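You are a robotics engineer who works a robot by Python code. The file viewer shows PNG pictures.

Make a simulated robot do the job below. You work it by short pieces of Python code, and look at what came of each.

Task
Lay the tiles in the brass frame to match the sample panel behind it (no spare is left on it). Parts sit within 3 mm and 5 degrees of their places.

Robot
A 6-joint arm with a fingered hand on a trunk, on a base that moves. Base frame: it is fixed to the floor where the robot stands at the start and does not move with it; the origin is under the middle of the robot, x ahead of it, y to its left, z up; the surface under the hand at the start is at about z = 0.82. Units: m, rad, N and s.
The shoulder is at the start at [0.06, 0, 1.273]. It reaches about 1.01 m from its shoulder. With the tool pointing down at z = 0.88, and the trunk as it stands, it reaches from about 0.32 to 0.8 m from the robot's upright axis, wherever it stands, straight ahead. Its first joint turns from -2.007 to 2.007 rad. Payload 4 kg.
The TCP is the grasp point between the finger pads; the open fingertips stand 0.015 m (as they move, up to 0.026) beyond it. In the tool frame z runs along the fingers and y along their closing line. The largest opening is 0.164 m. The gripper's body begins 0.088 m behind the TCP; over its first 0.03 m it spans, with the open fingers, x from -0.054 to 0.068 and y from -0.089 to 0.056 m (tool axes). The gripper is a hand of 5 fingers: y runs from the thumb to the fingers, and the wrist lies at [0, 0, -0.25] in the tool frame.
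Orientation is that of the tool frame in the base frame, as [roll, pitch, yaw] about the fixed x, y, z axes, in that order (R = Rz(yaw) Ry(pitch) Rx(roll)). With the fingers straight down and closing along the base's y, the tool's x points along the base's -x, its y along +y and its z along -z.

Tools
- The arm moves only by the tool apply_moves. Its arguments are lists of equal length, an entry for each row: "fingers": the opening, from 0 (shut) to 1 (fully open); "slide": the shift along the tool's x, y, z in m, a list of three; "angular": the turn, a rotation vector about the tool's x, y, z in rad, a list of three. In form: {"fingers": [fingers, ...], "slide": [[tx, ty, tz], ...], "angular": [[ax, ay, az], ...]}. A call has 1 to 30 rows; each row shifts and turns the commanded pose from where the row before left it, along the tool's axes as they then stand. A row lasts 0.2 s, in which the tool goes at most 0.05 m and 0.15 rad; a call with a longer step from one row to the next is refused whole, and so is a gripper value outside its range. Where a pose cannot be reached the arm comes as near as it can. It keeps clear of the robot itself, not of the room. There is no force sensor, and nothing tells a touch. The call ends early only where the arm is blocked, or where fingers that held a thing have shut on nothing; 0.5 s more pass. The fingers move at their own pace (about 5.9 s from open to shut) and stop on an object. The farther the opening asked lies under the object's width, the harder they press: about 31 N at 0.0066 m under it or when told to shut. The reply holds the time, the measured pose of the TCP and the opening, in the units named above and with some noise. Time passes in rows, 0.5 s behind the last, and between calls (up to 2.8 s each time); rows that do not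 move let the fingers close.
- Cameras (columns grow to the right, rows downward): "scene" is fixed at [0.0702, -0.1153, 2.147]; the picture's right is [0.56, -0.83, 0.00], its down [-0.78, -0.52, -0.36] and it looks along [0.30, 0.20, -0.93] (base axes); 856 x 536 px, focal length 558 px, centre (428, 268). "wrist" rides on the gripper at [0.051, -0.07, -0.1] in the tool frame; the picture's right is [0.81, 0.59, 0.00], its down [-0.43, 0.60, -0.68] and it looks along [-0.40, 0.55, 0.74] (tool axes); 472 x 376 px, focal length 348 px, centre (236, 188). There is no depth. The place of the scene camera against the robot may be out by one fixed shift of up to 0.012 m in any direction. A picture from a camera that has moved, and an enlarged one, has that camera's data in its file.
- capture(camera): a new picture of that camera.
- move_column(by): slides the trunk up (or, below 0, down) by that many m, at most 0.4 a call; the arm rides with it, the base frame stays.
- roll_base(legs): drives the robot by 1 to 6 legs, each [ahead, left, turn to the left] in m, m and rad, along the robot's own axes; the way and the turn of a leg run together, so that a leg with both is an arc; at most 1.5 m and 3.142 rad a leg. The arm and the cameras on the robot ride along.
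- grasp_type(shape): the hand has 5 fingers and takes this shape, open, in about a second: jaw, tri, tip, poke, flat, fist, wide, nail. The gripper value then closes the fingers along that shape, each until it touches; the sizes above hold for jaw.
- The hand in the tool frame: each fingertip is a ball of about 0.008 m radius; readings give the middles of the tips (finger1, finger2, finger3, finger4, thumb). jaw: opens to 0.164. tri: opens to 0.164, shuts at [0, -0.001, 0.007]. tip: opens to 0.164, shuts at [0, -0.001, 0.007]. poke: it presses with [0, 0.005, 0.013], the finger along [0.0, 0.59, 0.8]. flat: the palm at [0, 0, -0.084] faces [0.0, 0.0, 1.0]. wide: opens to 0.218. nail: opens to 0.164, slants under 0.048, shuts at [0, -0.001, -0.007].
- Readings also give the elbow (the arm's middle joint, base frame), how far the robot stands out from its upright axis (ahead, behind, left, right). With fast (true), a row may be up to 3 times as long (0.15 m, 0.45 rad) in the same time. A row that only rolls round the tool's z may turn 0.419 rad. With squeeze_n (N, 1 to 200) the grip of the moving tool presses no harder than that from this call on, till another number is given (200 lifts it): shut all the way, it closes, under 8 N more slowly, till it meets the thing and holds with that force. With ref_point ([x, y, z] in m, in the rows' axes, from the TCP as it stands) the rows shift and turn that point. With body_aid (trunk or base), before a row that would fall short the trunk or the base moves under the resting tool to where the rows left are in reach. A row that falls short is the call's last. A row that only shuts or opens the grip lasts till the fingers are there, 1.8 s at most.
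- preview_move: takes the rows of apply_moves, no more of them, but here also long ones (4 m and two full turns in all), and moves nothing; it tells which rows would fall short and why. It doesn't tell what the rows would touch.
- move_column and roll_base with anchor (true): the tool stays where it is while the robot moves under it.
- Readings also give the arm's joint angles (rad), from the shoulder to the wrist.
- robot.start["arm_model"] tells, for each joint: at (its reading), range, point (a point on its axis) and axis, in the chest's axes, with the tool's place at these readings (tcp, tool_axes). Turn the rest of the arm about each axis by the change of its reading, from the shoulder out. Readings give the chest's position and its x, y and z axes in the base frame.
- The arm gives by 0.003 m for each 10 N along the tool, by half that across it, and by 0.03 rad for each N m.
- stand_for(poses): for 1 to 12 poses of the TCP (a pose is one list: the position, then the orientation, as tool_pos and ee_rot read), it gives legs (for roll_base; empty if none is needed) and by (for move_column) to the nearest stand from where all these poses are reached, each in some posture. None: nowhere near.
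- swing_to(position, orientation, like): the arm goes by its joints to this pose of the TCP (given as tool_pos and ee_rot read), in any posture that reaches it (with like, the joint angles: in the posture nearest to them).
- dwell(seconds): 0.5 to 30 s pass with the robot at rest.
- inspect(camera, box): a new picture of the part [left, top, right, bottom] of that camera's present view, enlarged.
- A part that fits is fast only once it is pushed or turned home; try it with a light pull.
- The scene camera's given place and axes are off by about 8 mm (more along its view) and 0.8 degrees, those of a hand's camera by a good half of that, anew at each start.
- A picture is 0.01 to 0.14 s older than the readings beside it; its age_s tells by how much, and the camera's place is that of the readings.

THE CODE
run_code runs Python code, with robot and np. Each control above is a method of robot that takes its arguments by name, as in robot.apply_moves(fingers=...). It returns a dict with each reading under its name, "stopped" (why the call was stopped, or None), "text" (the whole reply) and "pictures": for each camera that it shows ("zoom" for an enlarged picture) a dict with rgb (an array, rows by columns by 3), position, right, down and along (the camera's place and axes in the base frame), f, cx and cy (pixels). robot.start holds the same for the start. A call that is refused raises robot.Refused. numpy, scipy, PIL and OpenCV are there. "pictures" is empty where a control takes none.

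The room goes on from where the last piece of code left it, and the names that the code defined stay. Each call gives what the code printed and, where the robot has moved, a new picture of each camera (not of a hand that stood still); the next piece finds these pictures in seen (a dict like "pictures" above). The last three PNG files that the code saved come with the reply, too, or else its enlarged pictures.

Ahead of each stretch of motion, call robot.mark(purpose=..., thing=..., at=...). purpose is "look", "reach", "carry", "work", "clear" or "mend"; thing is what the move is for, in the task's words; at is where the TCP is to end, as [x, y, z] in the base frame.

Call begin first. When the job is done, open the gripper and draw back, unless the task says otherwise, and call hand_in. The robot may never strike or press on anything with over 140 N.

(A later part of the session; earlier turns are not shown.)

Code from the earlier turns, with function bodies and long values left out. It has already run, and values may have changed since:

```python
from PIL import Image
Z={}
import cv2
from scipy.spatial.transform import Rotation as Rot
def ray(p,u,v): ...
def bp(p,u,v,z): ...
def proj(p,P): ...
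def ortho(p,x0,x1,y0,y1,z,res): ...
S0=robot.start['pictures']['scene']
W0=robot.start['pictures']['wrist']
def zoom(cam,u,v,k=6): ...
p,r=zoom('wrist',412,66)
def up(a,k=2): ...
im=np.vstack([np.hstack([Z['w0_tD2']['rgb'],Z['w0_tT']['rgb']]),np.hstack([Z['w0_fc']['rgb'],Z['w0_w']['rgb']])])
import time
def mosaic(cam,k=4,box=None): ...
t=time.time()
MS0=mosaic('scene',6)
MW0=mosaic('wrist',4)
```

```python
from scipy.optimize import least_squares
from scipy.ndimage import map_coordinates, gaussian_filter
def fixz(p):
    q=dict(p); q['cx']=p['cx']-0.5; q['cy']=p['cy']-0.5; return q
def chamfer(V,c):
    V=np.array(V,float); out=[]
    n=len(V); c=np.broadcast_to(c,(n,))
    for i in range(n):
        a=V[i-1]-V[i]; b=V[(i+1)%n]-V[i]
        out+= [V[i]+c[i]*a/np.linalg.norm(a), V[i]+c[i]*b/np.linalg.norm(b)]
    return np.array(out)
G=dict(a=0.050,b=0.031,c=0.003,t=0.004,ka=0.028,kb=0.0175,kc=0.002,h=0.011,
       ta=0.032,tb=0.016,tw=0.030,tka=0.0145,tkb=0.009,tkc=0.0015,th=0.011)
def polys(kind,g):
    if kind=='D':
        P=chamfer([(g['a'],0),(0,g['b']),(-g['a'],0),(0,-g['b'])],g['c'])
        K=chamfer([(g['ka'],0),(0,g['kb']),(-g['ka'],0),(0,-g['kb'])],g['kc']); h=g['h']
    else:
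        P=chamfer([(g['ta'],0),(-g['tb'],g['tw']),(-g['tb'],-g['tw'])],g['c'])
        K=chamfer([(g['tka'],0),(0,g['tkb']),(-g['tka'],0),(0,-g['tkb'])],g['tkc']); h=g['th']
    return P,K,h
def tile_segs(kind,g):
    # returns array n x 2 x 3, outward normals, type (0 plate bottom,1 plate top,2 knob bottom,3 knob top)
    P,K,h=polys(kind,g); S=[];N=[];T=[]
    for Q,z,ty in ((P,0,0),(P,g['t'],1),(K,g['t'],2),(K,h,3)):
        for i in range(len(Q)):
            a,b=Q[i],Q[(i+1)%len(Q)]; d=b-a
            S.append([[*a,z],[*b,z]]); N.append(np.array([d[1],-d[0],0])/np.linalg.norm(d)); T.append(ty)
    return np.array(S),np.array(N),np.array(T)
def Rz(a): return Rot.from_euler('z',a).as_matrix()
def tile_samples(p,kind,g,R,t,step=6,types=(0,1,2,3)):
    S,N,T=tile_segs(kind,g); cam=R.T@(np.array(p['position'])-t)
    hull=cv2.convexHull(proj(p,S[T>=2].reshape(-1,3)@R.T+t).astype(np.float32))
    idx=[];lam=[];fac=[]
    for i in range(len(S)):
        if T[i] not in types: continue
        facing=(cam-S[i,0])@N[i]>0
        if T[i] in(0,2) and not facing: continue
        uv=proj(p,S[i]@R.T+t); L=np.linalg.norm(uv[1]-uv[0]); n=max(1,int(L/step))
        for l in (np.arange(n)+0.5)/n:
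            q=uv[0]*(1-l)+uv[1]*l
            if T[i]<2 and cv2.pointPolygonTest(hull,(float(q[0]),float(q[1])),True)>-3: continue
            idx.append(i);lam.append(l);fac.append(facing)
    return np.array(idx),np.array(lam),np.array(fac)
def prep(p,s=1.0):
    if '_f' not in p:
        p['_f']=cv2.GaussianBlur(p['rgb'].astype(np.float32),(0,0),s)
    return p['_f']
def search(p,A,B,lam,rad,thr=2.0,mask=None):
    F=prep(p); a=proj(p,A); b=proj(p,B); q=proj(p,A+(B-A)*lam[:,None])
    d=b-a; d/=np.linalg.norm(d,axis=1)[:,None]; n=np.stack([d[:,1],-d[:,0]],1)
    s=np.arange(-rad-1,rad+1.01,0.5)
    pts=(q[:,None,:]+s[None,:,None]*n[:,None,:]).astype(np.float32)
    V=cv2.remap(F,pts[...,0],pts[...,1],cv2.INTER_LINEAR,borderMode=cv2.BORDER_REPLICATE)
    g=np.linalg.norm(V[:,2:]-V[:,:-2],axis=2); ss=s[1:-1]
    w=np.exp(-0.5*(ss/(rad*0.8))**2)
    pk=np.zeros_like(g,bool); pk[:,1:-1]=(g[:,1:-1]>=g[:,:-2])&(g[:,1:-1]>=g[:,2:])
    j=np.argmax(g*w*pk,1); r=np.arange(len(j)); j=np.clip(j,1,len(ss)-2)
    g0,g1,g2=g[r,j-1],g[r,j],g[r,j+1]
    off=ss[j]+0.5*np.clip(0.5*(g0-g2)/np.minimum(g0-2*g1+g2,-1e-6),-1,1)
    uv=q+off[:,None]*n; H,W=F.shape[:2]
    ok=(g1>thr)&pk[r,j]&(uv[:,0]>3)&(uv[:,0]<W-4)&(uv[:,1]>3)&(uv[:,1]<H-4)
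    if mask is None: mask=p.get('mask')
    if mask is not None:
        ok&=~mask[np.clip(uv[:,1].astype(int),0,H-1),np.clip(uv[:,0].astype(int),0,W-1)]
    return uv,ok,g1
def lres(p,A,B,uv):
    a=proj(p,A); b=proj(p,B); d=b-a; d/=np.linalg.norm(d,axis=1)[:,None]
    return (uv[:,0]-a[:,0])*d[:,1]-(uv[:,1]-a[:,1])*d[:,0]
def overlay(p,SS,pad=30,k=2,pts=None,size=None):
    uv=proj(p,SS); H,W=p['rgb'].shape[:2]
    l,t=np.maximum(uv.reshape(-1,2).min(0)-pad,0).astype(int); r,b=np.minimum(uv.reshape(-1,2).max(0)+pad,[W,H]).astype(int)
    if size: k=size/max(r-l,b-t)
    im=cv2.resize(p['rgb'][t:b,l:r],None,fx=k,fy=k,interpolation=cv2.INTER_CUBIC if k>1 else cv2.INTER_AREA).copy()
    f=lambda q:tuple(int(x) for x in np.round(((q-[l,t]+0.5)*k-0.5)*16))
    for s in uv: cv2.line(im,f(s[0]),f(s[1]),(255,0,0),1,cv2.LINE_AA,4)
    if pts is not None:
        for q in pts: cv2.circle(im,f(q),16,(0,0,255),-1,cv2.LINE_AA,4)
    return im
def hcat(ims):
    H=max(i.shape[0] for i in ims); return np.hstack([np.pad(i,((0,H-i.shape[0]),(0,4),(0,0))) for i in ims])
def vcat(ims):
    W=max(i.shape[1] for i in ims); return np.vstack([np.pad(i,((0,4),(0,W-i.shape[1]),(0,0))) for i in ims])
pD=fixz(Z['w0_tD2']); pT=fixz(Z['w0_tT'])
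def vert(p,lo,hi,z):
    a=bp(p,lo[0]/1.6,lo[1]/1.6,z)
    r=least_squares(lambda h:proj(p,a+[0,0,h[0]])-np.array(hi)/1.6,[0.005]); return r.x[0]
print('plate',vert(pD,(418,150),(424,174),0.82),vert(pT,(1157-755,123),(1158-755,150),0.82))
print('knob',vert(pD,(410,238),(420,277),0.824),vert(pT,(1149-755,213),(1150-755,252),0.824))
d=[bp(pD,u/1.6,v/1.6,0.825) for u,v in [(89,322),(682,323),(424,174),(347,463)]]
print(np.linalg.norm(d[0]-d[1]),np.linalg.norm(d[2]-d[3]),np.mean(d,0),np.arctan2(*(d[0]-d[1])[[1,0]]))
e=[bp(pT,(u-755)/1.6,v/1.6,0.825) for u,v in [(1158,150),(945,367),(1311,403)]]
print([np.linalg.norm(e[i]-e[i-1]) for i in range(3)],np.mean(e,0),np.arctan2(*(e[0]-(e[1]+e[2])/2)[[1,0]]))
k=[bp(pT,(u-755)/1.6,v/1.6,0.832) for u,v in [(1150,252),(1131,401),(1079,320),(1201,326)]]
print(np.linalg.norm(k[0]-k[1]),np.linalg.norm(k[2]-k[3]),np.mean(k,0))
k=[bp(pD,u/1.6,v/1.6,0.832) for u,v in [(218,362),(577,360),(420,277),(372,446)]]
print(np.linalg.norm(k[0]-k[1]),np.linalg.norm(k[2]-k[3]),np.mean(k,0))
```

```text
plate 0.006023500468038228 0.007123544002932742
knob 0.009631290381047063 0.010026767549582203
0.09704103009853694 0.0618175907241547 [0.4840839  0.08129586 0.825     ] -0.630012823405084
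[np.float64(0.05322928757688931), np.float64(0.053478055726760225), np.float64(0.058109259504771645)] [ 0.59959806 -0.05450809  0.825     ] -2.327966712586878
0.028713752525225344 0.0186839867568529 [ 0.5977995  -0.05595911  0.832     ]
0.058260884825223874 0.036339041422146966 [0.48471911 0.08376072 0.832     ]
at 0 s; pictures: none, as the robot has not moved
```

```python
G.update(a=0.051,b=0.032,c=0.003,t=0.006,ka=0.031,kb=0.0193,kc=0.002,h=0.016,ta=0.033,tb=0.0165,tw=0.031,tka=0.016,tkb=0.010,tkc=0.002,th=0.016)
def fit_tile(views,kind,x0,free=(0,1,3),keys=(),rads=(10,6,4,3),types=(0,1,2,3),g=None,step=5,verbose=False):
    # x0: x,y,z,yaw,rx,ry
    g=dict(G if g is None else g); x=np.zeros(6); x[:len(x0)]=x0; free=list(free)
    def pose(x): return Rot.from_rotvec([x[4],x[5],0]).as_matrix()@Rz(x[3]),x[:3]
    for rad in rads:
        R,t=pose(x); S=tile_segs(kind,g)[0]@R.T+t; obs=[]
        for p in views:
            idx,lam,fac=tile_samples(p,kind,g,R,t,step,types)
            uv,ok,st=search(p,S[idx,0],S[idx,1],lam,rad); obs.append((idx[ok],uv[ok]))
        def res(v):
            xx=x.copy(); xx[free]=v[:len(free)]; gg=dict(g); gg.update(zip(keys,v[len(free):]))
            R,t=pose(xx); S=tile_segs(kind,gg)[0]@R.T+t
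            return np.concatenate([lres(p,S[i,0],S[i,1],uv) for p,(i,uv) in zip(views,obs)])
        r=least_squares(res,np.r_[x[free],[g[k] for k in keys]],loss='cauchy',f_scale=max(0.7,rad/4),x_scale=1e-3)
        x[free]=r.x[:len(free)]; g.update(zip(keys,r.x[len(free):]))
    R,t=pose(x); S=tile_segs(kind,g)[0]@R.T+t
    return dict(x=x,g=g,S=S,obs=obs,med=np.median(np.abs(r.fun)),n=len(r.fun))
def show_fit(views,f,size=700):
    return hcat([overlay(p,f['S'][np.unique(i)],pts=uv,size=size) for p,(i,uv) in zip(views,f['obs'])])
f1=fit_tile([pD],'D',[0.4834,0.0803,0.82,-0.63],keys=('a','b','c','t','ka','kb','kc','h'),step=3)
f2=fit_tile([pT],'T',[0.599,-0.055,0.82,-2.328],keys=('ta','tb','tw','c','t','tka','tkb','tkc','th'),step=3)
for f in(f1,f2): print(f['x'].round(4),{k:round(v*1000,2) for k,v in f['g'].items()},f['med'],f['n'])
Image.fromarray(hcat([show_fit([pD],f1,900),show_fit([pT],f2,600)])).save('a.png')
```

```text
[ 0.4838  0.0802  0.82   -0.6416  0.      0.    ] {'a': np.float64(50.7), 'b': np.float64(32.55), 'c': np.float64(3.18), 't': np.float64(6.28), 'ka': np.float64(30.65), 'kb': np.float64(19.94), 'kc': np.float64(1.34), 'h': np.float64(16.87), 'ta': 33.0, 'tb': 16.5, 'tw': 31.0, 'tka': 16.0, 'tkb': 10.0, 'tkc': 2.0, 'th': 16.0} 0.3097327132249923 596
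[ 0.6038 -0.0498  0.82   -2.3274  0.      0.    ] {'a': 51.0, 'b': 32.0, 'c': np.float64(2.72), 't': np.float64(0.02), 'ka': 31.0, 'kb': 19.3, 'kc': 2.0, 'h': 16.0, 'ta': np.float64(35.4), 'tb': np.float64(13.63), 'tw': np.float64(31.56), 'tka': np.float64(15.77), 'tkb': np.float64(10.1), 'tkc': np.float64(2.11), 'th': np.float64(0.2)} 0.23182035095753406 432
at 0 s; pictures: a.png
```

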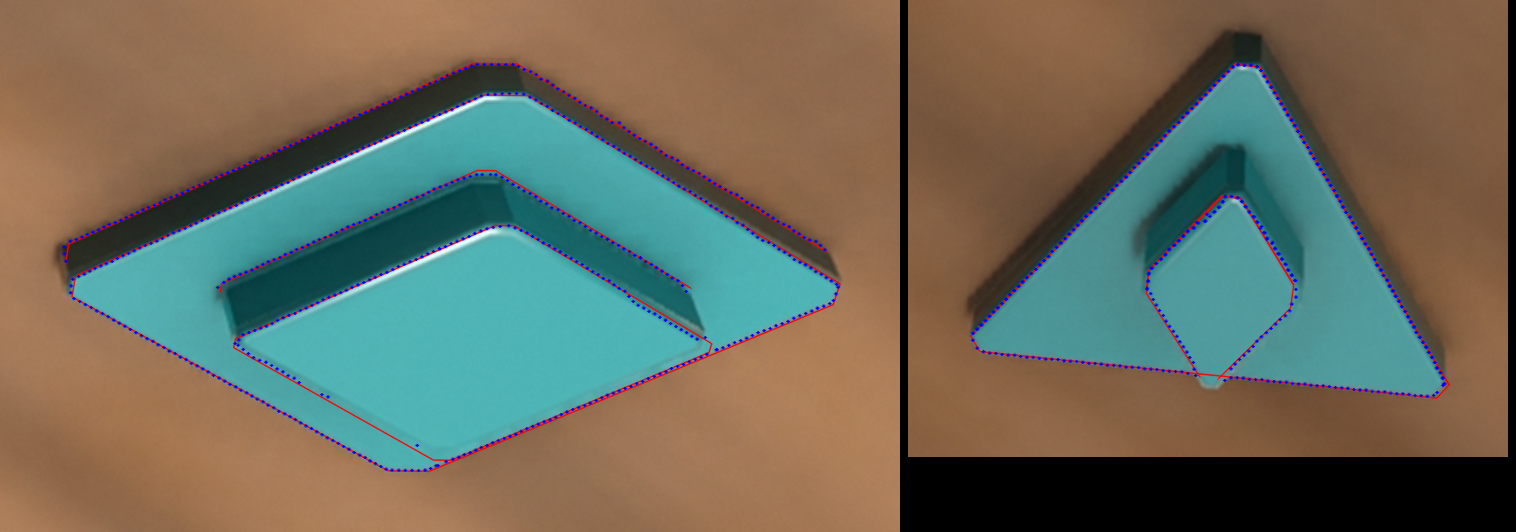

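```python
wp={(2,2):(1002,408),(2,0):(826,275),(2,-2):(625,124),(1,1):(1031,213),(1,-1):(843,48),(1,3):(1199,356),(0,2):(1254,145),(-1,3):(1494,70)}
def latfit(P):
    ij=np.array(list(P.keys()),float); Q=np.array(list(P.values()))[:,:2]
    r=least_squares(lambda v:((ij*v[3:5])@Rz(v[2])[:2,:2].T+v[:2]-Q).ravel(),[0.42,-0.19,0.24,0.055,0.035])
    return r.x,np.abs(r.fun).max()
print(latfit({k:bp(MW0,*v,0.828) for k,v in wp.items()}))
o2=lambda u,v:np.array([1.0-v*0.0006,0.25-u*0.0006,0.82])
sp={(-2,2):(699,1217),(-2,0):(812,1190),(-2,-2):(926,1162),(-1,1):(734,1118),(-1,-1):(847,1090),(-1,-3):(960,1062),(0,0):(769,1016),(0,-2):(882,988),(1,-1):(803,913)}
print(latfit({k:o2(*v) for k,v in sp.items()}))
Image.fromarray(ortho(MW0,0.36,0.60,-0.30,-0.02,0.828,0.0002)).save('a.png')
```

```text
(array([ 0.4254172 , -0.19510846,  0.24924409,  0.05604542,  0.03610165]), np.float64(0.0008074843671351806))
(array([ 0.39063932, -0.21134501,  0.24210443,  0.05402585,  0.03493124]), np.float64(0.0008103672202868784))
at 0 s; pictures: a.png
```

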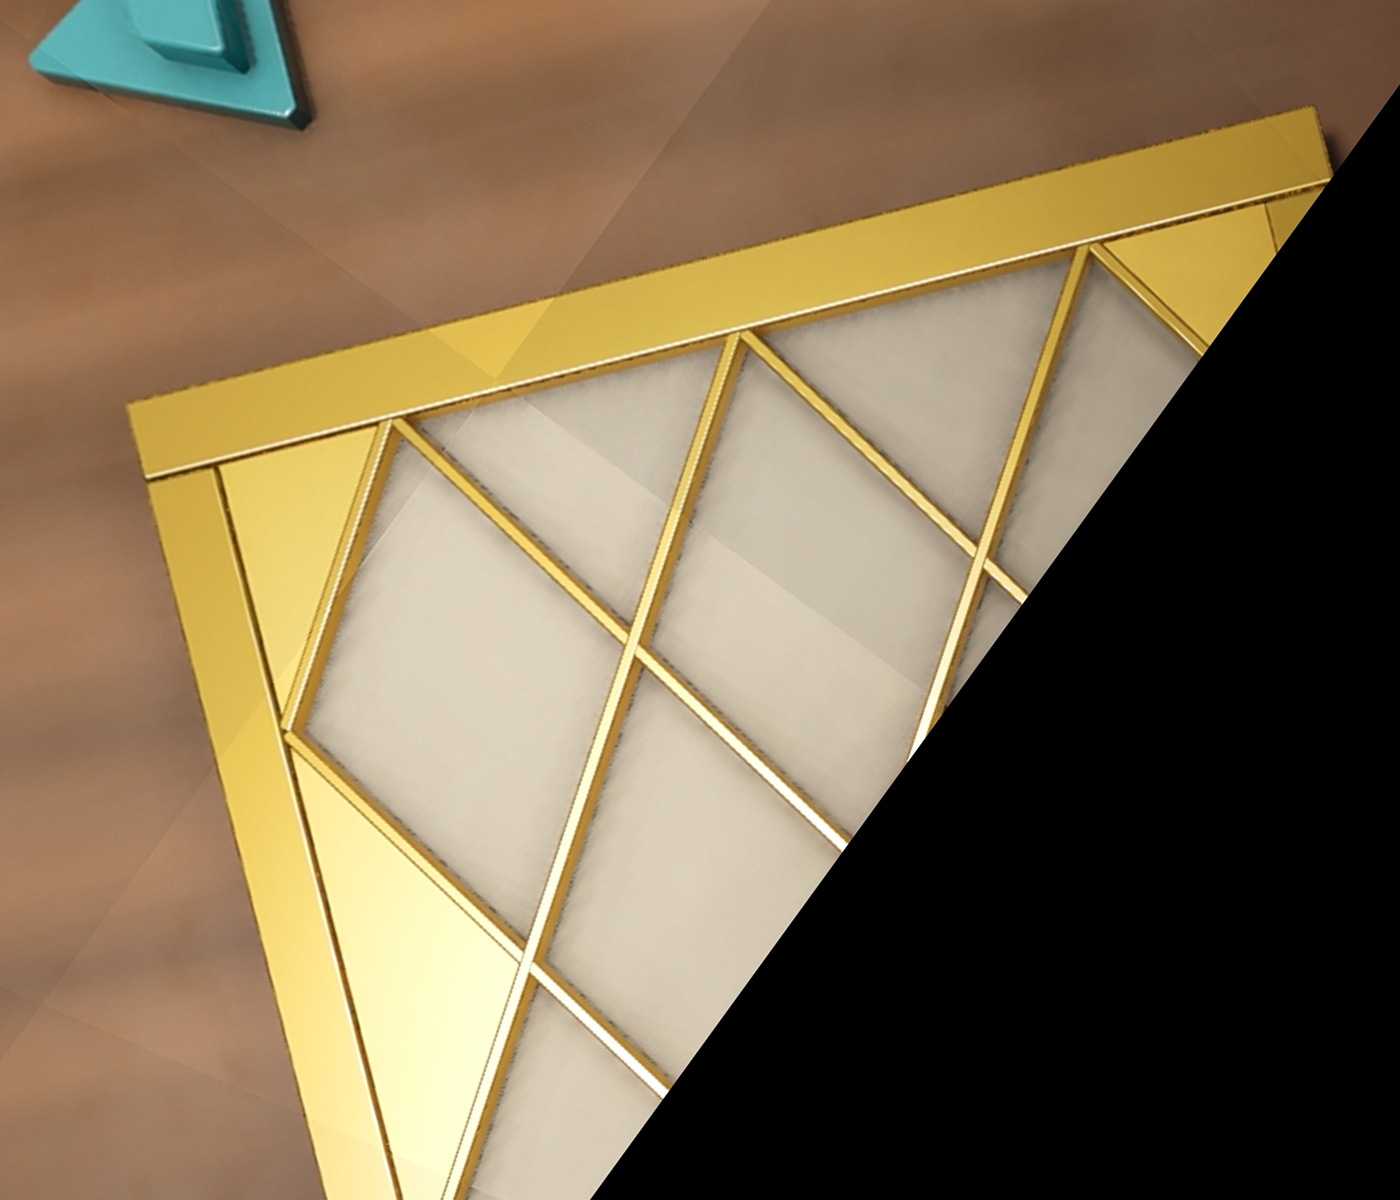

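```python
LOG=[]
def Rdown(psi): return Rz(psi)@np.diag([1.,-1,-1])
def camR(p):
    M=np.stack([p['right'],p['down'],p['along']],1); u,s,vt=np.linalg.svd(M); return u@vt
CMD=dict(p=np.array([0.4469,-0.2265,1.1471]),R=Rdown(np.pi),f=1.0)
def brief(r):
    print({k:r.get(k) for k in('stopped','clock','tool_pos','ee_rot','opening','joint angles','chest position')})
    print('tips',(np.array(r['fingertips'])*1000).round(1).tolist(),'cmd',CMD['p'].round(4))
def rows_from(P,Rs):
    sl=[];an=[];p=CMD['p'];R=CMD['R']
    for q,Q in zip(P,Rs):
        sl.append((R.T@(q-p)).tolist()); an.append(Rot.from_matrix(R.T@Q).as_rotvec().tolist()); p,R=q,Q
    return sl,an
def run_rows(P,Rs,F,preview=False,**kw):
    sl,an=rows_from(P,Rs)
    if preview: return robot.preview_move(fingers=[float(f) for f in F],slide=sl,angular=an)
    r=robot.apply_moves(fingers=[float(f) for f in F],slide=sl,angular=an,**kw)
    CMD.update(p=np.array(P[-1]),R=Rs[-1],f=float(F[-1]))
    LOG.append((dict(CMD),{k:v for k,v in r.items() if k!='pictures'},{k:v for k,v in r['pictures'].get('wrist',{}).items() if k!='rgb'}))
    return r
def ease(n):
    t=np.arange(1,n+1)/n; return t*t*(3-2*t)
robot.mark(purpose='reach',thing='teal diamond tile',at=[0.535,-0.395,0.843])
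r=robot.grasp_type(shape='tri'); print(r['text'])
s=ease(16); p0=CMD['p'].copy(); p1=np.array([0.535,-0.395,1.0])
P=[p0+(p1-p0)*a for a in s]; Rs=[Rdown(np.pi+(2.75-np.pi)*a) for a in s]; F=np.linspace(1,0.42,17)[1:]
print(run_rows(P,Rs,F,preview=True)['text'])
r=run_rows(P,Rs,F); CMD['psi']=2.75; print(r['text']); print(LOG[-1][2])
```

```text
clock: 0.9
tool_pos: [0.4477, -0.2281, 1.1474]
ee_rot: [-3.141, -0.002, -3.141]
opening: 0.1643
shape: tri
fingertips: [[0.1114, -0.0356, -0.0094], [0.0535, 0.0731, 0.0077], [-0.0534, 0.0732, 0.0065], [-0.1107, -0.0366, -0.0087], [0.0001, -0.0902, 0.0075]]
joint angles: [0.531, 0.188, 0.0, 2.037, -0.002, 0.918, -2.101]
elbow: [0.1517, -0.0545, 1.6131]
trunk travel left (down, up): [-0.801, 0.189]
robot x, y, heading: [-0.0033, 0.0011, 0.0]
stands out: [0.572, 0.308, 0.308, 0.327]
chest position: [0.0005, 0.0003, 1.2733]
chest axes: [[1.0, 0.0, -0.0009], [0.0, 1.0, -0.0001], [0.0009, 0.0001, 1.0]]
every row is in reach
fingertips at the last pose, as now bent (base frame): [[0.418, -0.387, 1.009], [0.513, -0.308, 0.993], [0.611, -0.348, 0.993], [0.623, -0.471, 1.009], [0.5, -0.479, 0.993]]
clock: 5.3
tool_pos: [0.534, -0.3956, 1.0016]
ee_rot: [3.141, 0.001, 2.75]
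opening: 0.0683
shape: tri
fingertips: [[0.1114, -0.0372, -0.0098], [0.0244, 0.0345, 0.0065], [-0.0248, 0.0342, 0.0059], [-0.1122, -0.0379, -0.0099], [-0.0005, -0.0422, 0.007]]
joint angles: [0.696, 0.817, 0.0, 1.464, 0.0, 0.859, -1.876]
elbow: [0.2789, -0.1826, 1.4864]
joints allow a turn about the tool's z of: [4.887, -1.047]
trunk travel left (down, up): [-0.801, 0.189]
robot x, y, heading: [-0.0033, 0.0011, 0.0]
stands out: [0.637, 0.308, 0.308, 0.486]
chest position: [0.0023, -0.002, 1.2732]
chest axes: [[1.0, 0.0, -0.0015], [0.0, 1.0, 0.0007], [0.0015, -0.0007, 1.0]]
{}
at 5 s; pictures: scene, wrist
```

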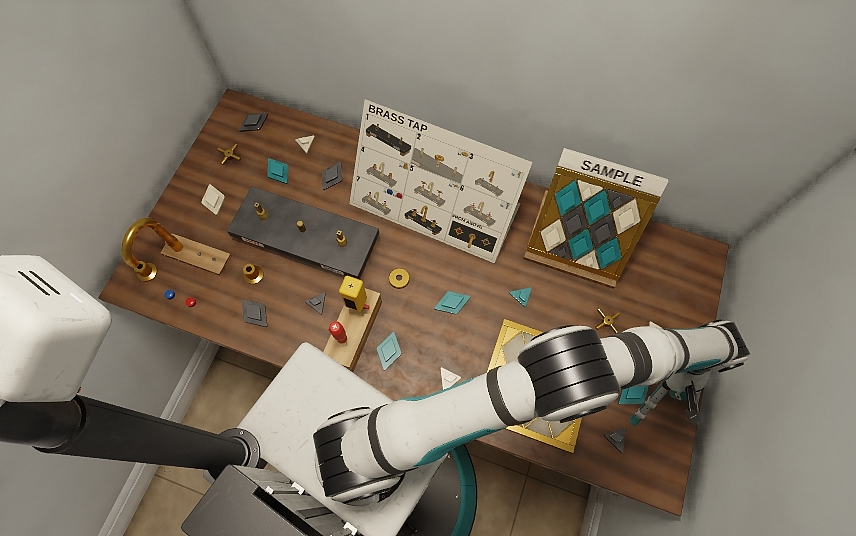

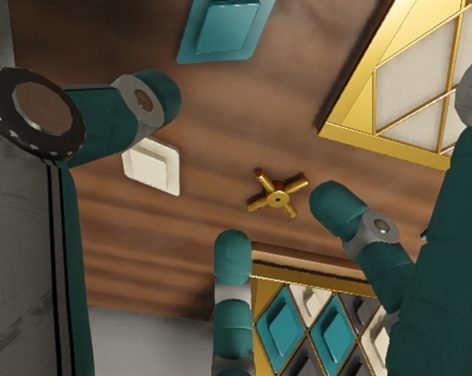

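```python
MW1=mosaic('wrist',4); MS1=mosaic('scene',6,[340,260,660,430])
print({k:v for k,v in MW1.items() if k!='rgb'}); print({k:v for k,v in MS1.items() if k!='rgb'})
Image.fromarray(MW1['rgb']).save('a.png')
Image.fromarray(ortho(MS1,0.2,0.72,-0.35,0.25,0.82,0.0006)).save('o2.png')
```

```text
{'position': array([ 0.4603, -0.4413,  1.1019]), 'right': array([-0.523 ,  0.8523, -0.0009]), 'down': array([0.6266, 0.3852, 0.6775]), 'along': array([ 0.5778,  0.3538, -0.7355]), 'f': 1393.6, 'cx': 943.5, 'cy': 751.5, 'k': 4, 'sd': array([1.11022302e-16, 0.00000000e+00, 2.22044605e-16, 1.11022302e-16,
       2.22044605e-16, 1.08420217e-19, 1.11022302e-16, 1.11022302e-16,
       1.11022302e-16, 0.00000000e+00, 5.55111512e-17, 0.00000000e+00])}
{'position': array([ 0.0702, -0.1153,  2.147 ]), 'right': array([ 0.5553, -0.8316,  0.    ]), 'down': array([-0.7773, -0.519 , -0.3556]), 'along': array([ 0.2957,  0.1975, -0.9347]), 'f': 3348.0, 'cx': 2567.5, 'cy': 1607.5, 'k': 6, 'sd': array([0.00000000e+00, 0.00000000e+00, 0.00000000e+00, 0.00000000e+00,
       0.00000000e+00, 0.00000000e+00, 0.00000000e+00, 0.00000000e+00,
       5.55111512e-17, 0.00000000e+00, 0.00000000e+00, 0.00000000e+00])}
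at 5 s; pictures: a.png, o2.png
```

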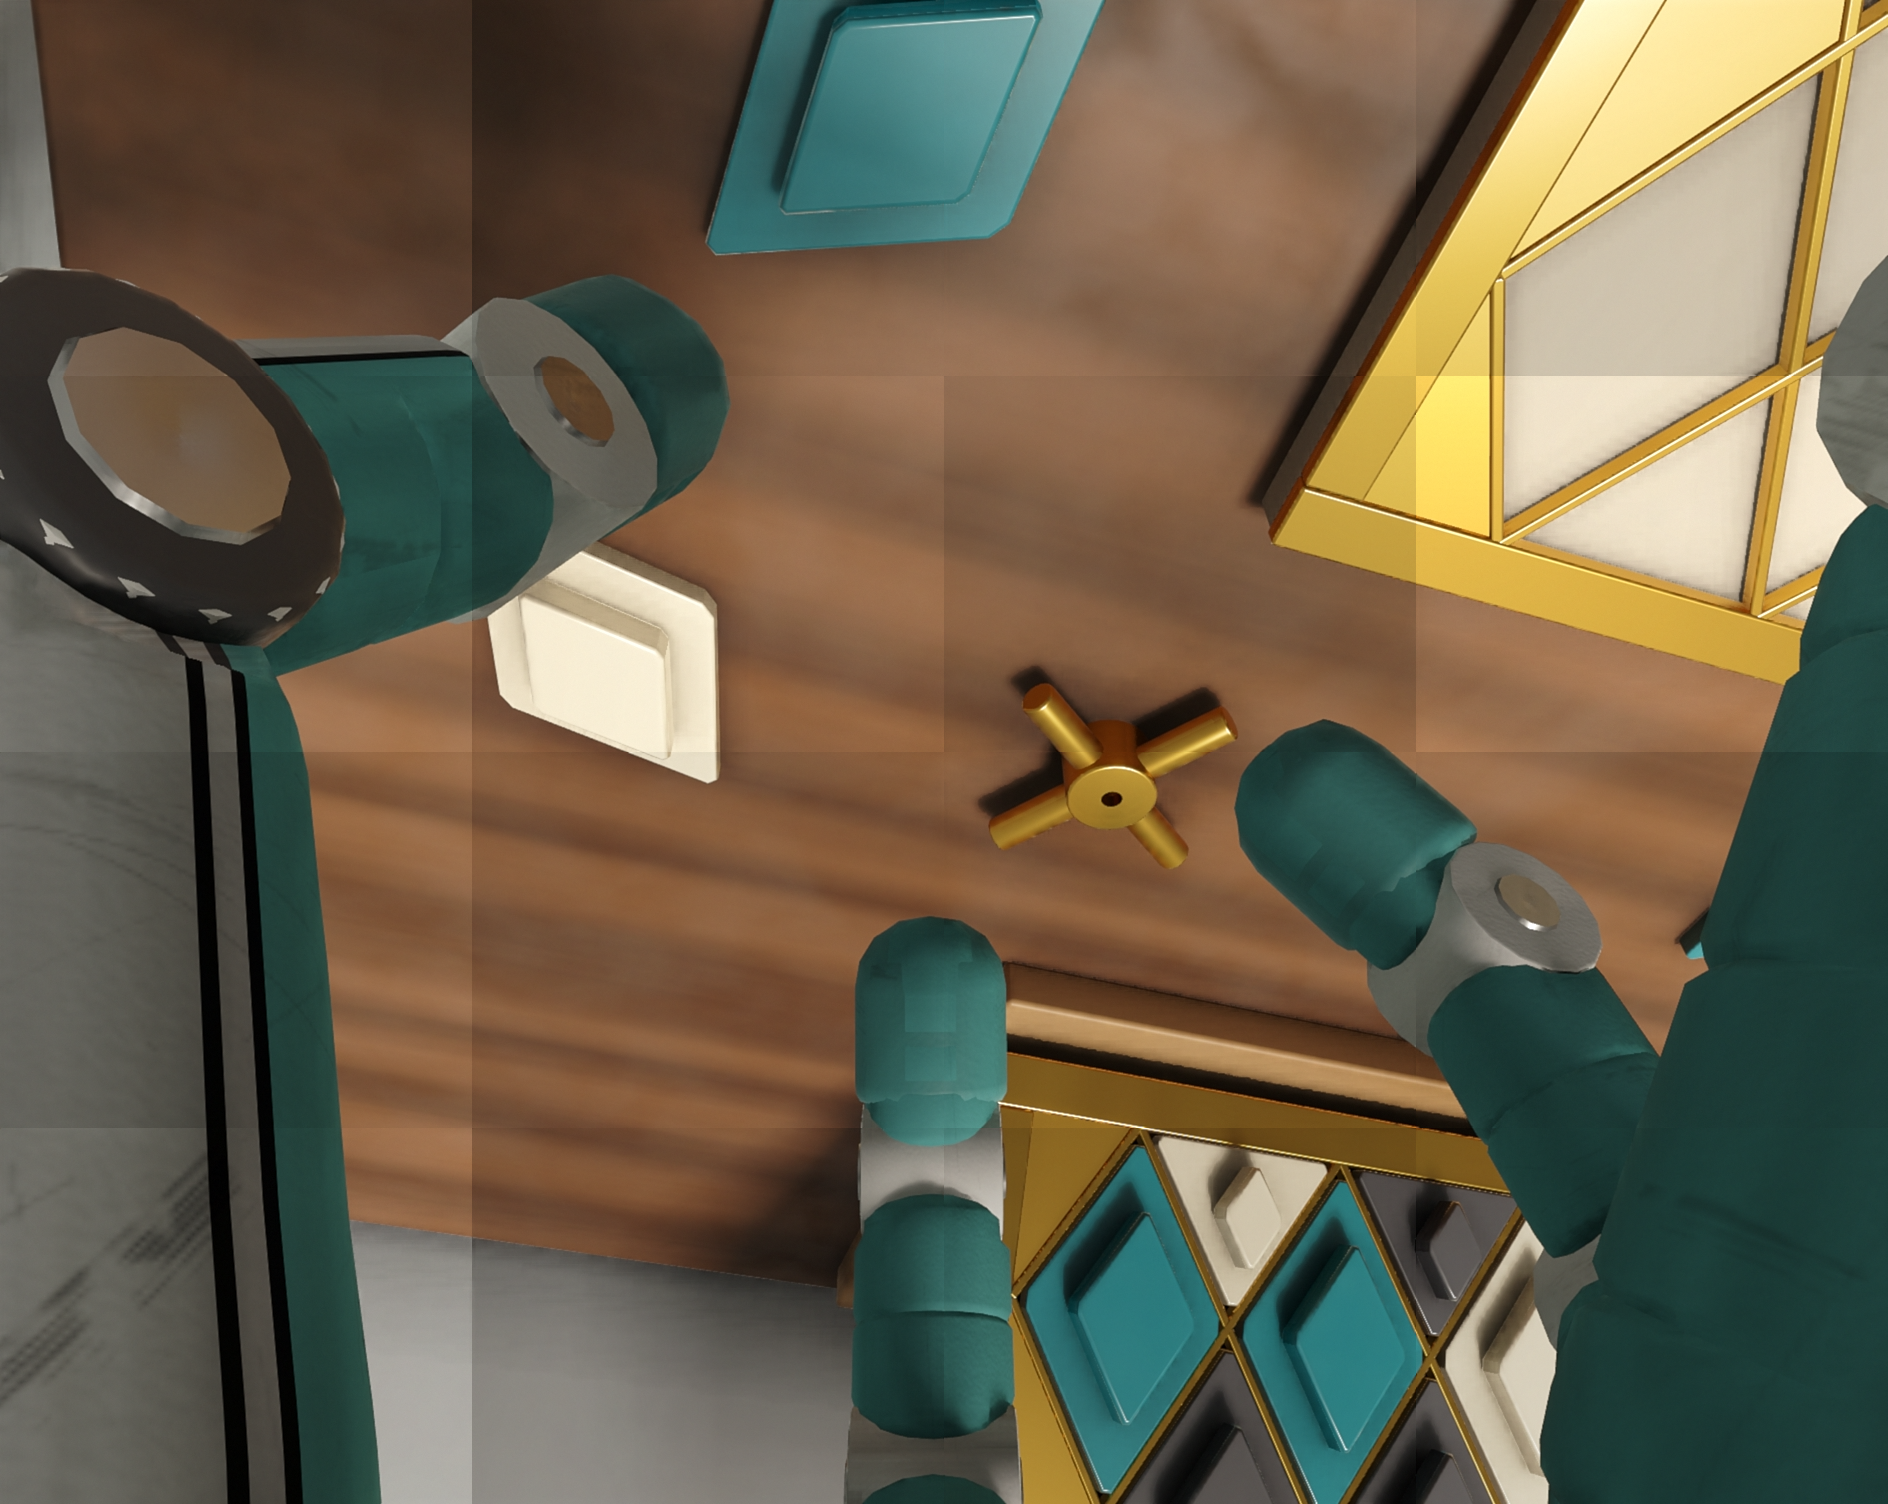

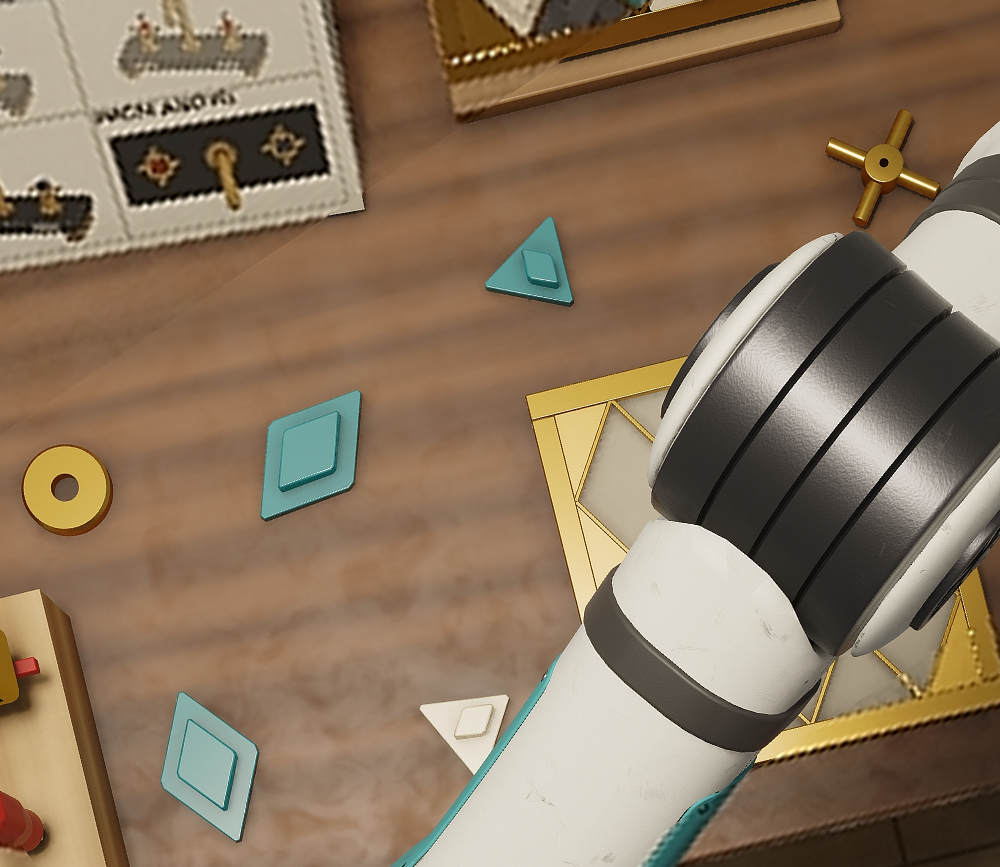

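```python
def mosaic(cam,k=4,box=None):
    W,H=(856,536) if cam=='scene' else (472,376)
    base=robot.capture(camera=cam)['pictures'][cam]
    f0,cx0,cy0=base['f'],base['cx'],base['cy']
    if box is None: box=[0,0,W,H]
    box=[max(0,int(box[0])),max(0,int(box[1])),min(W,int(np.ceil(box[2]))),min(H,int(np.ceil(box[3])))]
    w,h=int(np.ceil(W/k)),int(np.ceil(H/k))
    ref=cv2.resize(base['rgb'],None,fx=k,fy=k,interpolation=cv2.INTER_CUBIC); out=ref.copy()
    def starts(a,b,w,M):
        n=max(1,int(np.ceil((b-a)/w)))
        if n==1: return [int(min(max((a+b-w)/2,0),M-w))]
        return [int(round(x)) for x in np.linspace(a,b-w,n)]
    sharp=np.zeros(out.shape[:2],bool)
    for t in starts(box[1],box[3],h,H):
        for l in starts(box[0],box[2],w,W):
            p=robot.inspect(camera=cam,box=[l,t,l+w,t+h])['pictures']['zoom']
            s=f0*k/p['f']
            A=np.array([[s,0,cx0*k+s*(0.5-p['cx'])-0.5],[0,s,cy0*k+s*(0.5-p['cy'])-0.5]])
            wv=cv2.warpAffine(p['rgb'],A,(W*k,H*k),flags=cv2.INTER_CUBIC,borderMode=cv2.BORDER_REPLICATE)
            m=cv2.warpAffine(np.ones((H,W),np.uint8),A,(W*k,H*k),flags=cv2.INTER_NEAREST)>0
            v=wv[m]
            if cam=='wrist':
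                qs=np.linspace(5,95,19); a=np.percentile(v[::7],qs); b=np.percentile(ref[m][::7],qs)
                c=np.linalg.lstsq(np.vstack([np.stack([a,a*a/255],1),[[0,20]]]),np.r_[b,0],rcond=None)[0]
                x=np.arange(256); v=np.clip(c[0]*x+c[1]*x*x/255+.5,0,255).astype(np.uint8)[v]
            out[m]=v; sharp|=m
    return dict(rgb=out,position=base['position'],right=base['right'],down=base['down'],along=base['along'],f=f0*k,cx=cx0*k-0.5,cy=cy0*k-0.5,k=k,cam=cam,mask=~sharp,cmd=dict(CMD),read=LOG[-1][1] if LOG else None)
for p in(MW0,MW1): p['cam']='wrist'
for p in(MS0,MS1): p['cam']='scene'
def corr(p,c,d=None):
    R=p.setdefault('_R',camR(p)); R2=R@Rot.from_rotvec(c[3:]).as_matrix(); t=p['position']+R@c[:3]
    if d is not None: R2=Rot.from_rotvec(d[3:]).as_matrix()@R2; t=t+d[:3]
    q=dict(p); q.update(position=t,right=R2[:,0],down=R2[:,1],along=R2[:,2]); return q
s0=lambda u,v:proj(MS0,np.array([1.0-v*0.0006,0.25-u*0.0006,0.82]))
s0L=lambda u,v:proj(MS0,np.array([0.75-v*0.0006,1.0-u*0.0006,0.82]))
s1=lambda u,v:proj(MS0,np.array([0.72-v*0.0006,0.25-u*0.0006,0.82]))
lat=[('w0',k,v) for k,v in wp.items()]+[('s',k,s0(*v)) for k,v in sp.items()]+[('s',(2,2),s1(610,401)),('s',(1,3),s1(576,502))]
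lat+=[('w1',(2,-2),(1497,543)),('w1',(2,0),(1755,617)),('w1',(1,-3),(1499,278)),('w1',(1,-1),(1793,378)),('w1',(0,-2),(1848,46))]
free={'cross':{'w0':(296,270),'w1':(1112,799),'s':s1(884,163)},
 'sa':{'w0':(300,635),'w1':(1145,1128),'s':s0(755,452)},
 'sb':{'w0':(480,729),'w1':(1343,1163),'s':s0(642,480)},
 'sc':{'w0':(316,815),'w1':(1228,1323),'s':s0(691,376)},
 'sd':{'w0':(503,903),'w1':(1432,1361),'s':s0(571,407)},
 'se':{'w0':(521,1083),'s':s0(497,328)},'sf':{'w0':(380,1394),'s':s0(461,124)},
 'blue':{'w0':(988,957),'s':s0(284,612)},'red':{'w0':(1105,1030),'s':s0(159,633)},
 'pc':{'w0':(965,805),'s':s0(364,677)},'pc2':{'w0':(1489,1170),'s':s0L(936,374)},
 'wash':{'w0':(1514,882),'s':s0(65,954)},'wT1':{'w0':(1496,1367),'s':s0L(560,226)}}
V={'w0':MW0,'w1':MW1,'s':MS0}
def tri(obs):
    A=np.zeros((3,3));b=np.zeros(3)
    for p,uv in obs:
        d=ray(p,*uv);d/=np.linalg.norm(d);M=np.eye(3)-np.outer(d,d);A+=M;b+=M@p['position']
    return np.linalg.solve(A,b)
X0=np.array([tri([(V[k],uv) for k,uv in o.items()]) for o in free.values()])
def res(v):
    cw,cs,d0,d1,fr,X=v[:6],v[6:12],v[12:18],v[18:24],v[24:30],v[30:].reshape(-1,3)
    C={'w0':corr(MW0,cw,d0),'w1':corr(MW1,cw,d1),'s':corr(MS0,cs)}; out=[]
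    for c,k,uv in lat: out.append((proj(C[c],Rz(fr[3])@[k[0]*fr[4],k[1]*fr[5],0]+fr[:3])-uv)/1.5)
    for x,o in zip(X,free.values()):
        for c,uv in o.items(): out.append((proj(C[c],x)-uv)/1.5)
    out+=[cw/np.r_[[.004]*3,[.007]*3],cs/np.r_[.012,.012,.018,[.014]*3],d0/0.001,d1/0.001]
    return np.concatenate(out)
r=least_squares(res,np.r_[np.zeros(24),0.425,-0.195,0.83,0.245,0.055,0.035,X0.ravel()],x_scale=1e-3,loss='soft_l1')
sd=np.sqrt(np.diag(np.linalg.inv(r.jac.T@r.jac)))
np.set_printoptions(suppress=True,linewidth=160)
print((r.x[:30]*1000).reshape(-1,6).round(2)); print((sd[:30]*1000).reshape(-1,6).round(2)); print(r.fun.round(1)); print(r.x[30:].reshape(-1,3).round(4))
BA0=r.x.copy()
```

```text
[[   2.41   -2.2    -0.6    -6.66   -1.45    1.17]
 [  -1.34  -11.15  -15.57   21.42    2.65   -3.95]
 [  -0.14   -0.42   -0.07   -0.25   -0.06   -0.27]
 [   0.11    0.38    0.02    0.31   -0.12    0.23]
 [ 423.2  -195.39  836.08  243.97   55.1    35.25]]
[[ 3.67  4.33  3.85  4.93  5.52  4.85]
 [ 7.26 12.18  9.61  9.1   5.27  5.9 ]
 [ 0.95  1.05  0.94  1.03  0.98  0.99]
 [ 0.95  1.04  0.95  1.06  1.    0.98]
 [ 4.53  4.24  5.31  6.2   0.52  0.31]]
[-1.6  1.4  0.3  1.2  0.8 -0.9  1.9 -0.2  0.2 -0.  -0.8 -1.   0.8 -0.4 -1.3  0.8 -1.6  2.2 -0.5  1.7 -0.8  1.4  0.1 -0.9  0.5 -0.6  1.  -0.3 -0.  -1.1  0.3
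 -0.9  0.1  0.1  1.5  0.3  0.4  0.6  0.5  0.4  0.5  0.5 -0.7 -0.7  0.9 -1.8 -0.9  1.4  0.2  0.3  0.3 -0.4  1.8 -0.2 -0.9 -0.4  0.3  0.  -0.7 -0.2 -0.4 -0.2
 -0.   0.2 -0.6  0.1  0.1 -0.  -1.3  0.7 -2.1  0.6 -1.5  0.8  0.3 -0.6 -0.4  0.3 -0.6  0.1 -0.7  0.2  0.2 -0.   0.2 -0.   0.3 -0.2  0.3 -0.2  0.1 -0.   0.1
 -0.1  0.8 -0.4  0.6 -0.7  0.3 -0.2  0.2 -0.3  0.1 -0.1  0.1 -0.2  0.1 -0.1  0.1 -0.1  0.6 -0.5 -0.2 -1.  -0.2  0.2 -0.1 -0.9 -0.9  1.5  0.2 -0.3 -0.1 -0.4
 -0.1 -0.3 -0.1 -0.3  0.1  0.4  0.   0.3 -0.1  0.2]
[[ 0.6572 -0.2655  0.8391]
 [ 0.7533 -0.1849  0.8615]
 [ 0.7364 -0.1178  0.8617]
 [ 0.7728 -0.145   0.907 ]
 [ 0.7543 -0.0769  0.9095]
 [ 0.7722 -0.037   0.958 ]
 [ 0.8235 -0.0244  1.0521]
 [ 0.6533  0.0933  0.8715]
 [ 0.6407  0.1672  0.8715]
 [ 0.6345  0.0514  0.8249]
 [ 0.5636  0.4663  0.8266]
 [ 0.4623  0.2324  0.829 ]
 [ 0.6496  0.6915  0.8389]]
at 5 s; pictures: none, as the robot has not moved
```

```python
a_=np.radians(36); RM=np.stack([[np.cos(a_),np.sin(a_),0],[-0.4327,0.5955,-0.6768],[-0.3978,0.5475,0.7361]],1)
u_,s_,v_=np.linalg.svd(RM); RM=u_@v_
TM=np.array([0.051,-0.0702,-0.1])
def toolpose(p):
    R=camR(p)@RM.T; return R,p['position']-R@TM
for p in(MW0,MW1):
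    R,t=toolpose(p); print(t.round(4),Rot.from_matrix(R).as_euler('xyz').round(4))
def toolcam(p,cw):
    q=dict(p); q.pop('_R',None); q.update(position=TM,right=RM[:,0],down=RM[:,1],along=RM[:,2]); return corr(q,cw)
sil=[(MW1,[-0.0005,-0.0422,0.007],[(611,275),(650,283),(690,315),(718,356),(729,402),(722,442),(697,478)]),
(MW1,[0.0244,0.0345,0.0065],[(1358,729),(1324,720),(1290,730),(1262,750),(1240,778),(1235,812),(1243,848),(1265,880)]),
(MW1,[-0.0248,0.0342,0.0059],[(858,972),(873,938),(900,921),(932,917),(965,922),(990,942),(1003,972)]),
(MW0,[-0.0534,0.0732,0.0065],[(874,1182),(887,1153),(910,1137),(937,1133),(962,1138),(984,1156),(996,1182)])]
def rs(v):
    out=[]
    for p,c,pts in sil:
        C=toolcam(p,np.r_[v[:3],BA0[3:6]])
        for uv in pts:
            d=ray(C,*uv);d/=np.linalg.norm(d); out.append(np.linalg.norm(np.cross(np.array(c)-C['position'],d))-v[3])
    return np.array(out)*1000
r=least_squares(rs,[0,0,0,0.008]); print(r.x*1000,r.fun.round(1)); print('tool frame',RM@r.x[:3]*1000, RM@BA0[:3]*1000)
print(rs(np.r_[BA0[:3],0.008]).round(1))
```

```text
[ 0.4469 -0.2253  1.1469] [ 3.1415  0.0005 -3.1413]
[ 0.5344 -0.3959  1.002 ] [3.1414 0.0013 2.7495]
[ 1.4108423  -5.59464615  3.28020713  8.99051428] [-0.   0.1 -0.2  0.   0.3  0.4  0.3  0.4  0.6  0.2 -0.1 -0.  -0.3 -0.3 -0.1  0.1  0.4 -0.  -0.5 -0.3 -0.4 -0.7 -0.1  0.2  0.1 -0.1  0.1  0.  -0.1]
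tool frame [ 2.25727772 -0.70647939  6.20128088] [ 3.14249634 -0.22203862  1.04419405]
[-1.  -0.7 -0.3  0.8  2.   2.9  3.4 -0.3 -1.4 -2.6 -2.8 -1.6 -0.2  1.5  3.3  0.3 -1.3 -2.8 -3.3 -1.8 -0.2  1.4 -0.  -1.8 -3.2 -3.2 -1.7  0.2  1.9]
at 5 s; pictures: none, as the robot has not moved
```

```python
FG=dict(A=0.055,B=0.035,w=0.002,d=0.004,e=0.0,ox=0.125,oy=0.120)
POCK={'r1L':(1,2),'r1M':(1,0),'r1R':(1,-2),'r2L':(0,1),'r2R':(0,-1),'r3L':(-1,2),'r3M':(-1,0),'r3R':(-1,-2),'tL':(2,1),'tR':(2,-1),'bL':(-2,1),'bR':(-2,-1)}
def pocket_poly(k,g):
    A,B=g['A'],g['B']; i,j=POCK[k]; s=1-g['w']/2/(A*B/np.hypot(A,B)); c=np.array([i*A,j*B])
    if abs(i)<2: return c+np.array([(A*s,0),(0,B*s),(-A*s,0),(0,-B*s)])
    sg=-np.sign(i); hw=B*s-g['e']*B/A
    return c+sg*np.array([(A*s,0),(g['e'],hw),(g['e'],-hw)])
def frame_segs(g):
    S=[];N=[];T=[];K=[]
    for k in POCK:
        Q=pocket_poly(k,g)
        for i in range(len(Q)):
            a,b=Q[i],Q[(i+1)%len(Q)]; d=b-a; n=np.array([-d[1],d[0],0])
            for z,ty in((-g['d'],0),(0,1)):
                S.append([[a[0],a[1],z],[b[0],b[1],z]]);N.append(n);T.append(ty);K.append(k)
    Q=np.array([(1,1),(-1,1),(-1,-1),(1,-1)])*[g['ox'],g['oy']]
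    for i in range(4):
        a,b=Q[i],Q[(i+1)%4]; d=b-a; S.append([[*a,0],[*b,0]]);N.append([d[1],-d[0],0]);T.append(2);K.append('o')
    return np.array(S),np.array(N),np.array(T),K
def chroma(p):
    if '_c' not in p:
        a=cv2.GaussianBlur(p['rgb'].astype(np.float32),(0,0),1.0); c=(a[...,1]-a[...,2])/(a[...,1]+a[...,2]+10)*255
        p['_c']=np.dstack([c,c*0]) 
    return p['_c']
FILLED=set()
def frame_obs(p,C,fr,g,rad,step=8):
    S,N,T,K=frame_segs(g); R=Rz(fr[3]); cam=R.T@(C['position']-fr[:3]); SW=S@R.T+fr[:3]
    idx=[];lam=[]
    for i in range(len(S)):
        facing=(cam-S[i,0])@N[i]>0
        if (T[i]==0)!=facing or K[i] in p.get('filled',()): continue
        if min((SW[i]-C['position'])@C['along'])<0.02: continue
        uv=proj(C,SW[i]); n=int(min(60,max(3,np.linalg.norm(uv[1]-uv[0])/step)))
        l=np.linspace(0.1,0.9,n); idx+=[i]*n; lam+=list(l)
    idx=np.array(idx);lam=np.array(lam); q=dict(C); q['_f']=chroma(p)
    uv,ok,st=search(q,SW[idx,0],SW[idx,1],lam,rad,thr=7)
    return idx[ok],uv[ok]
def tpose(x): return Rz(x[2])
def tile_obs(p,C,name,rad,types=(1,3)):
    x=ST['T'][name]; kind=name[1]; R=Rz(x[2]); t=np.r_[x[:2],ST['zt']]
    S=tile_segs(kind,G)[0]@R.T+t; q=dict(C); q['_f']=prep(p)
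    idx,lam,fac=tile_samples(q,kind,G,R,t,4 if p['cam']=='scene' else 8,types)
    uv,ok,st=search(q,S[idx,0],S[idx,1],lam,rad,thr=4)
    return idx[ok],uv[ok]
ST=dict(cw=np.r_[RM.T@[0.0023,-0.0007,0.0052],BA0[3:6]],cs=BA0[6:12].copy(),fr=BA0[24:28].copy(),zt=0.8195,T={},d={})
sh=np.array([0.0008,-0.0005,-0.0042]); ST['fr'][:3]+=sh; ST['cs'][:3]+=camR(MS0).T@sh
VIEWS={'w0':MW0,'w1':MW1,'s0':MS0,'s1':MS1}
def cam(n):
    p=VIEWS[n]
    return corr(p,ST['cs']) if p['cam']=='scene' else corr(p,ST['cw'],ST['d'].setdefault(n,np.zeros(6)))
def initD(f,a,b):
    A=bp(cam('s0'),*f(*a),ST['zt']+0.006);B=bp(cam('s0'),*f(*b),ST['zt']+0.006); return np.r_[(A+B)[:2]/2,np.arctan2(*(A-B)[[1,0]])]
def initT(f,a,b,c):
    A,B,C=[bp(cam('s0'),*f(*q),ST['zt']+0.006) for q in(a,b,c)]; print([round(np.linalg.norm(x)*1000,1) for x in(A-B,A-C,B-C)])
    return np.r_[(A+B+C)[:2]/3,np.arctan2(*(A-(B+C)/2)[[1,0]])]
ST['T']=dict(dD1=initD(s0L,(323,203),(277,352)),dD2=initD(s0L,(771,225),(793,379)),dD3=initD(s0L,(832,980),(984,1011)),
 tD1=initD(s0L,(488,395),(636,444)),wD1=initD(s0L,(353,645),(480,741)),tD2=initD(s1,(358,392),(263,517)),tD4=initD(s1,(181,693),(239,840)),
 tD3=initD(s0,(1131,761),(1071,906)),wD2=initD(s0,(1021,538),(1165,624)),
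 wT1=initT(s0L,(528,244),(584,181),(612,271)),dT1=initT(s0L,(1053,839),(1096,765),(1139,846)),dT2=initT(s0,(1078,1044),(1132,975),(1164,1062)),
 tT=initT(s1,(571,303),(487,287),(550,218)),wT2=initT(s1,(507,696),(421,707),(479,780)))
for k,v in ST['T'].items(): print(k,v.round(4))
PAIRS=[('w0','F'),('w1','F'),('s0','F'),('s1','F'),('w0','tD2'),('w0','tT'),('w0','wT2'),('w1','tD3'),('w1','wD2')]+[('s0',k) for k in('dD1','dD2','dD3','tD1','wD1','tD2','tD3','wD2','wT1','dT1','dT2')]+[('s1',k) for k in('tD4','tT','wT2')]
OBS={}
def observe(pairs,rad):
    for v,o in pairs:
        OBS[v,o]=frame_obs(VIEWS[v],cam(v),ST['fr'],FG,rad) if o=='F' else tile_obs(VIEWS[v],cam(v),o,rad)
def sheet(pairs,size=300,per=6):
    ims=[]
    for v,o in pairs:
        i,uv=OBS[v,o]
        S=frame_segs(FG)[0]@Rz(ST['fr'][3]).T+ST['fr'][:3] if o=='F' else tile_segs(o[1],G)[0]@Rz(ST['T'][o][2]).T+np.r_[ST['T'][o][:2],ST['zt']]
        ims.append(overlay(cam(v),S[np.unique(i)],pad=15,size=size))
    return vcat([hcat(ims[i:i+per]) for i in range(0,len(ims),per)])
G.update(a=0.050,b=0.0318,c=0.003,ka=0.030,kb=0.019,kc=0.0025,ta=0.0323,tb=0.016,tw=0.031,tka=0.0155,tkb=0.0099,tkc=0.002)
observe(PAIRS,6)
Image.fromarray(sheet(PAIRS[4:],260,7)).save('a.png')
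```

```text
[np.float64(51.6), np.float64(54.5), np.float64(58.4)]
[np.float64(52.0), np.float64(52.6), np.float64(56.1)]
[np.float64(53.3), np.float64(53.1), np.float64(56.3)]
[np.float64(52.1), np.float64(53.7), np.float64(57.0)]
[np.float64(52.6), np.float64(53.8), np.float64(56.7)]
dD1 [ 0.6227  0.8562 -0.2834]
dD2 [0.6074 0.5594 0.1537]
dD3 [0.183  0.4772 1.3726]
tD1 [0.5351 0.6936 1.252 ]
wD1 [0.3671 0.7803 0.9306]
tD2 [ 0.4829  0.0822 -0.644 ]
tD4 [0.2925 0.1422 0.3811]
tD3 [ 0.5366 -0.3979 -0.3907]
wD2 [ 0.6912 -0.3932  1.0264]
wT1 [0.6506 0.6874 1.8236]
dT1 [0.292  0.3638 2.0533]
dT2 [ 0.4185 -0.412   1.923 ]
tT [ 0.5963 -0.0546 -2.3391]
wT2 [ 0.3163 -0.015  -0.8725]
at 5 s; pictures: a.png
```

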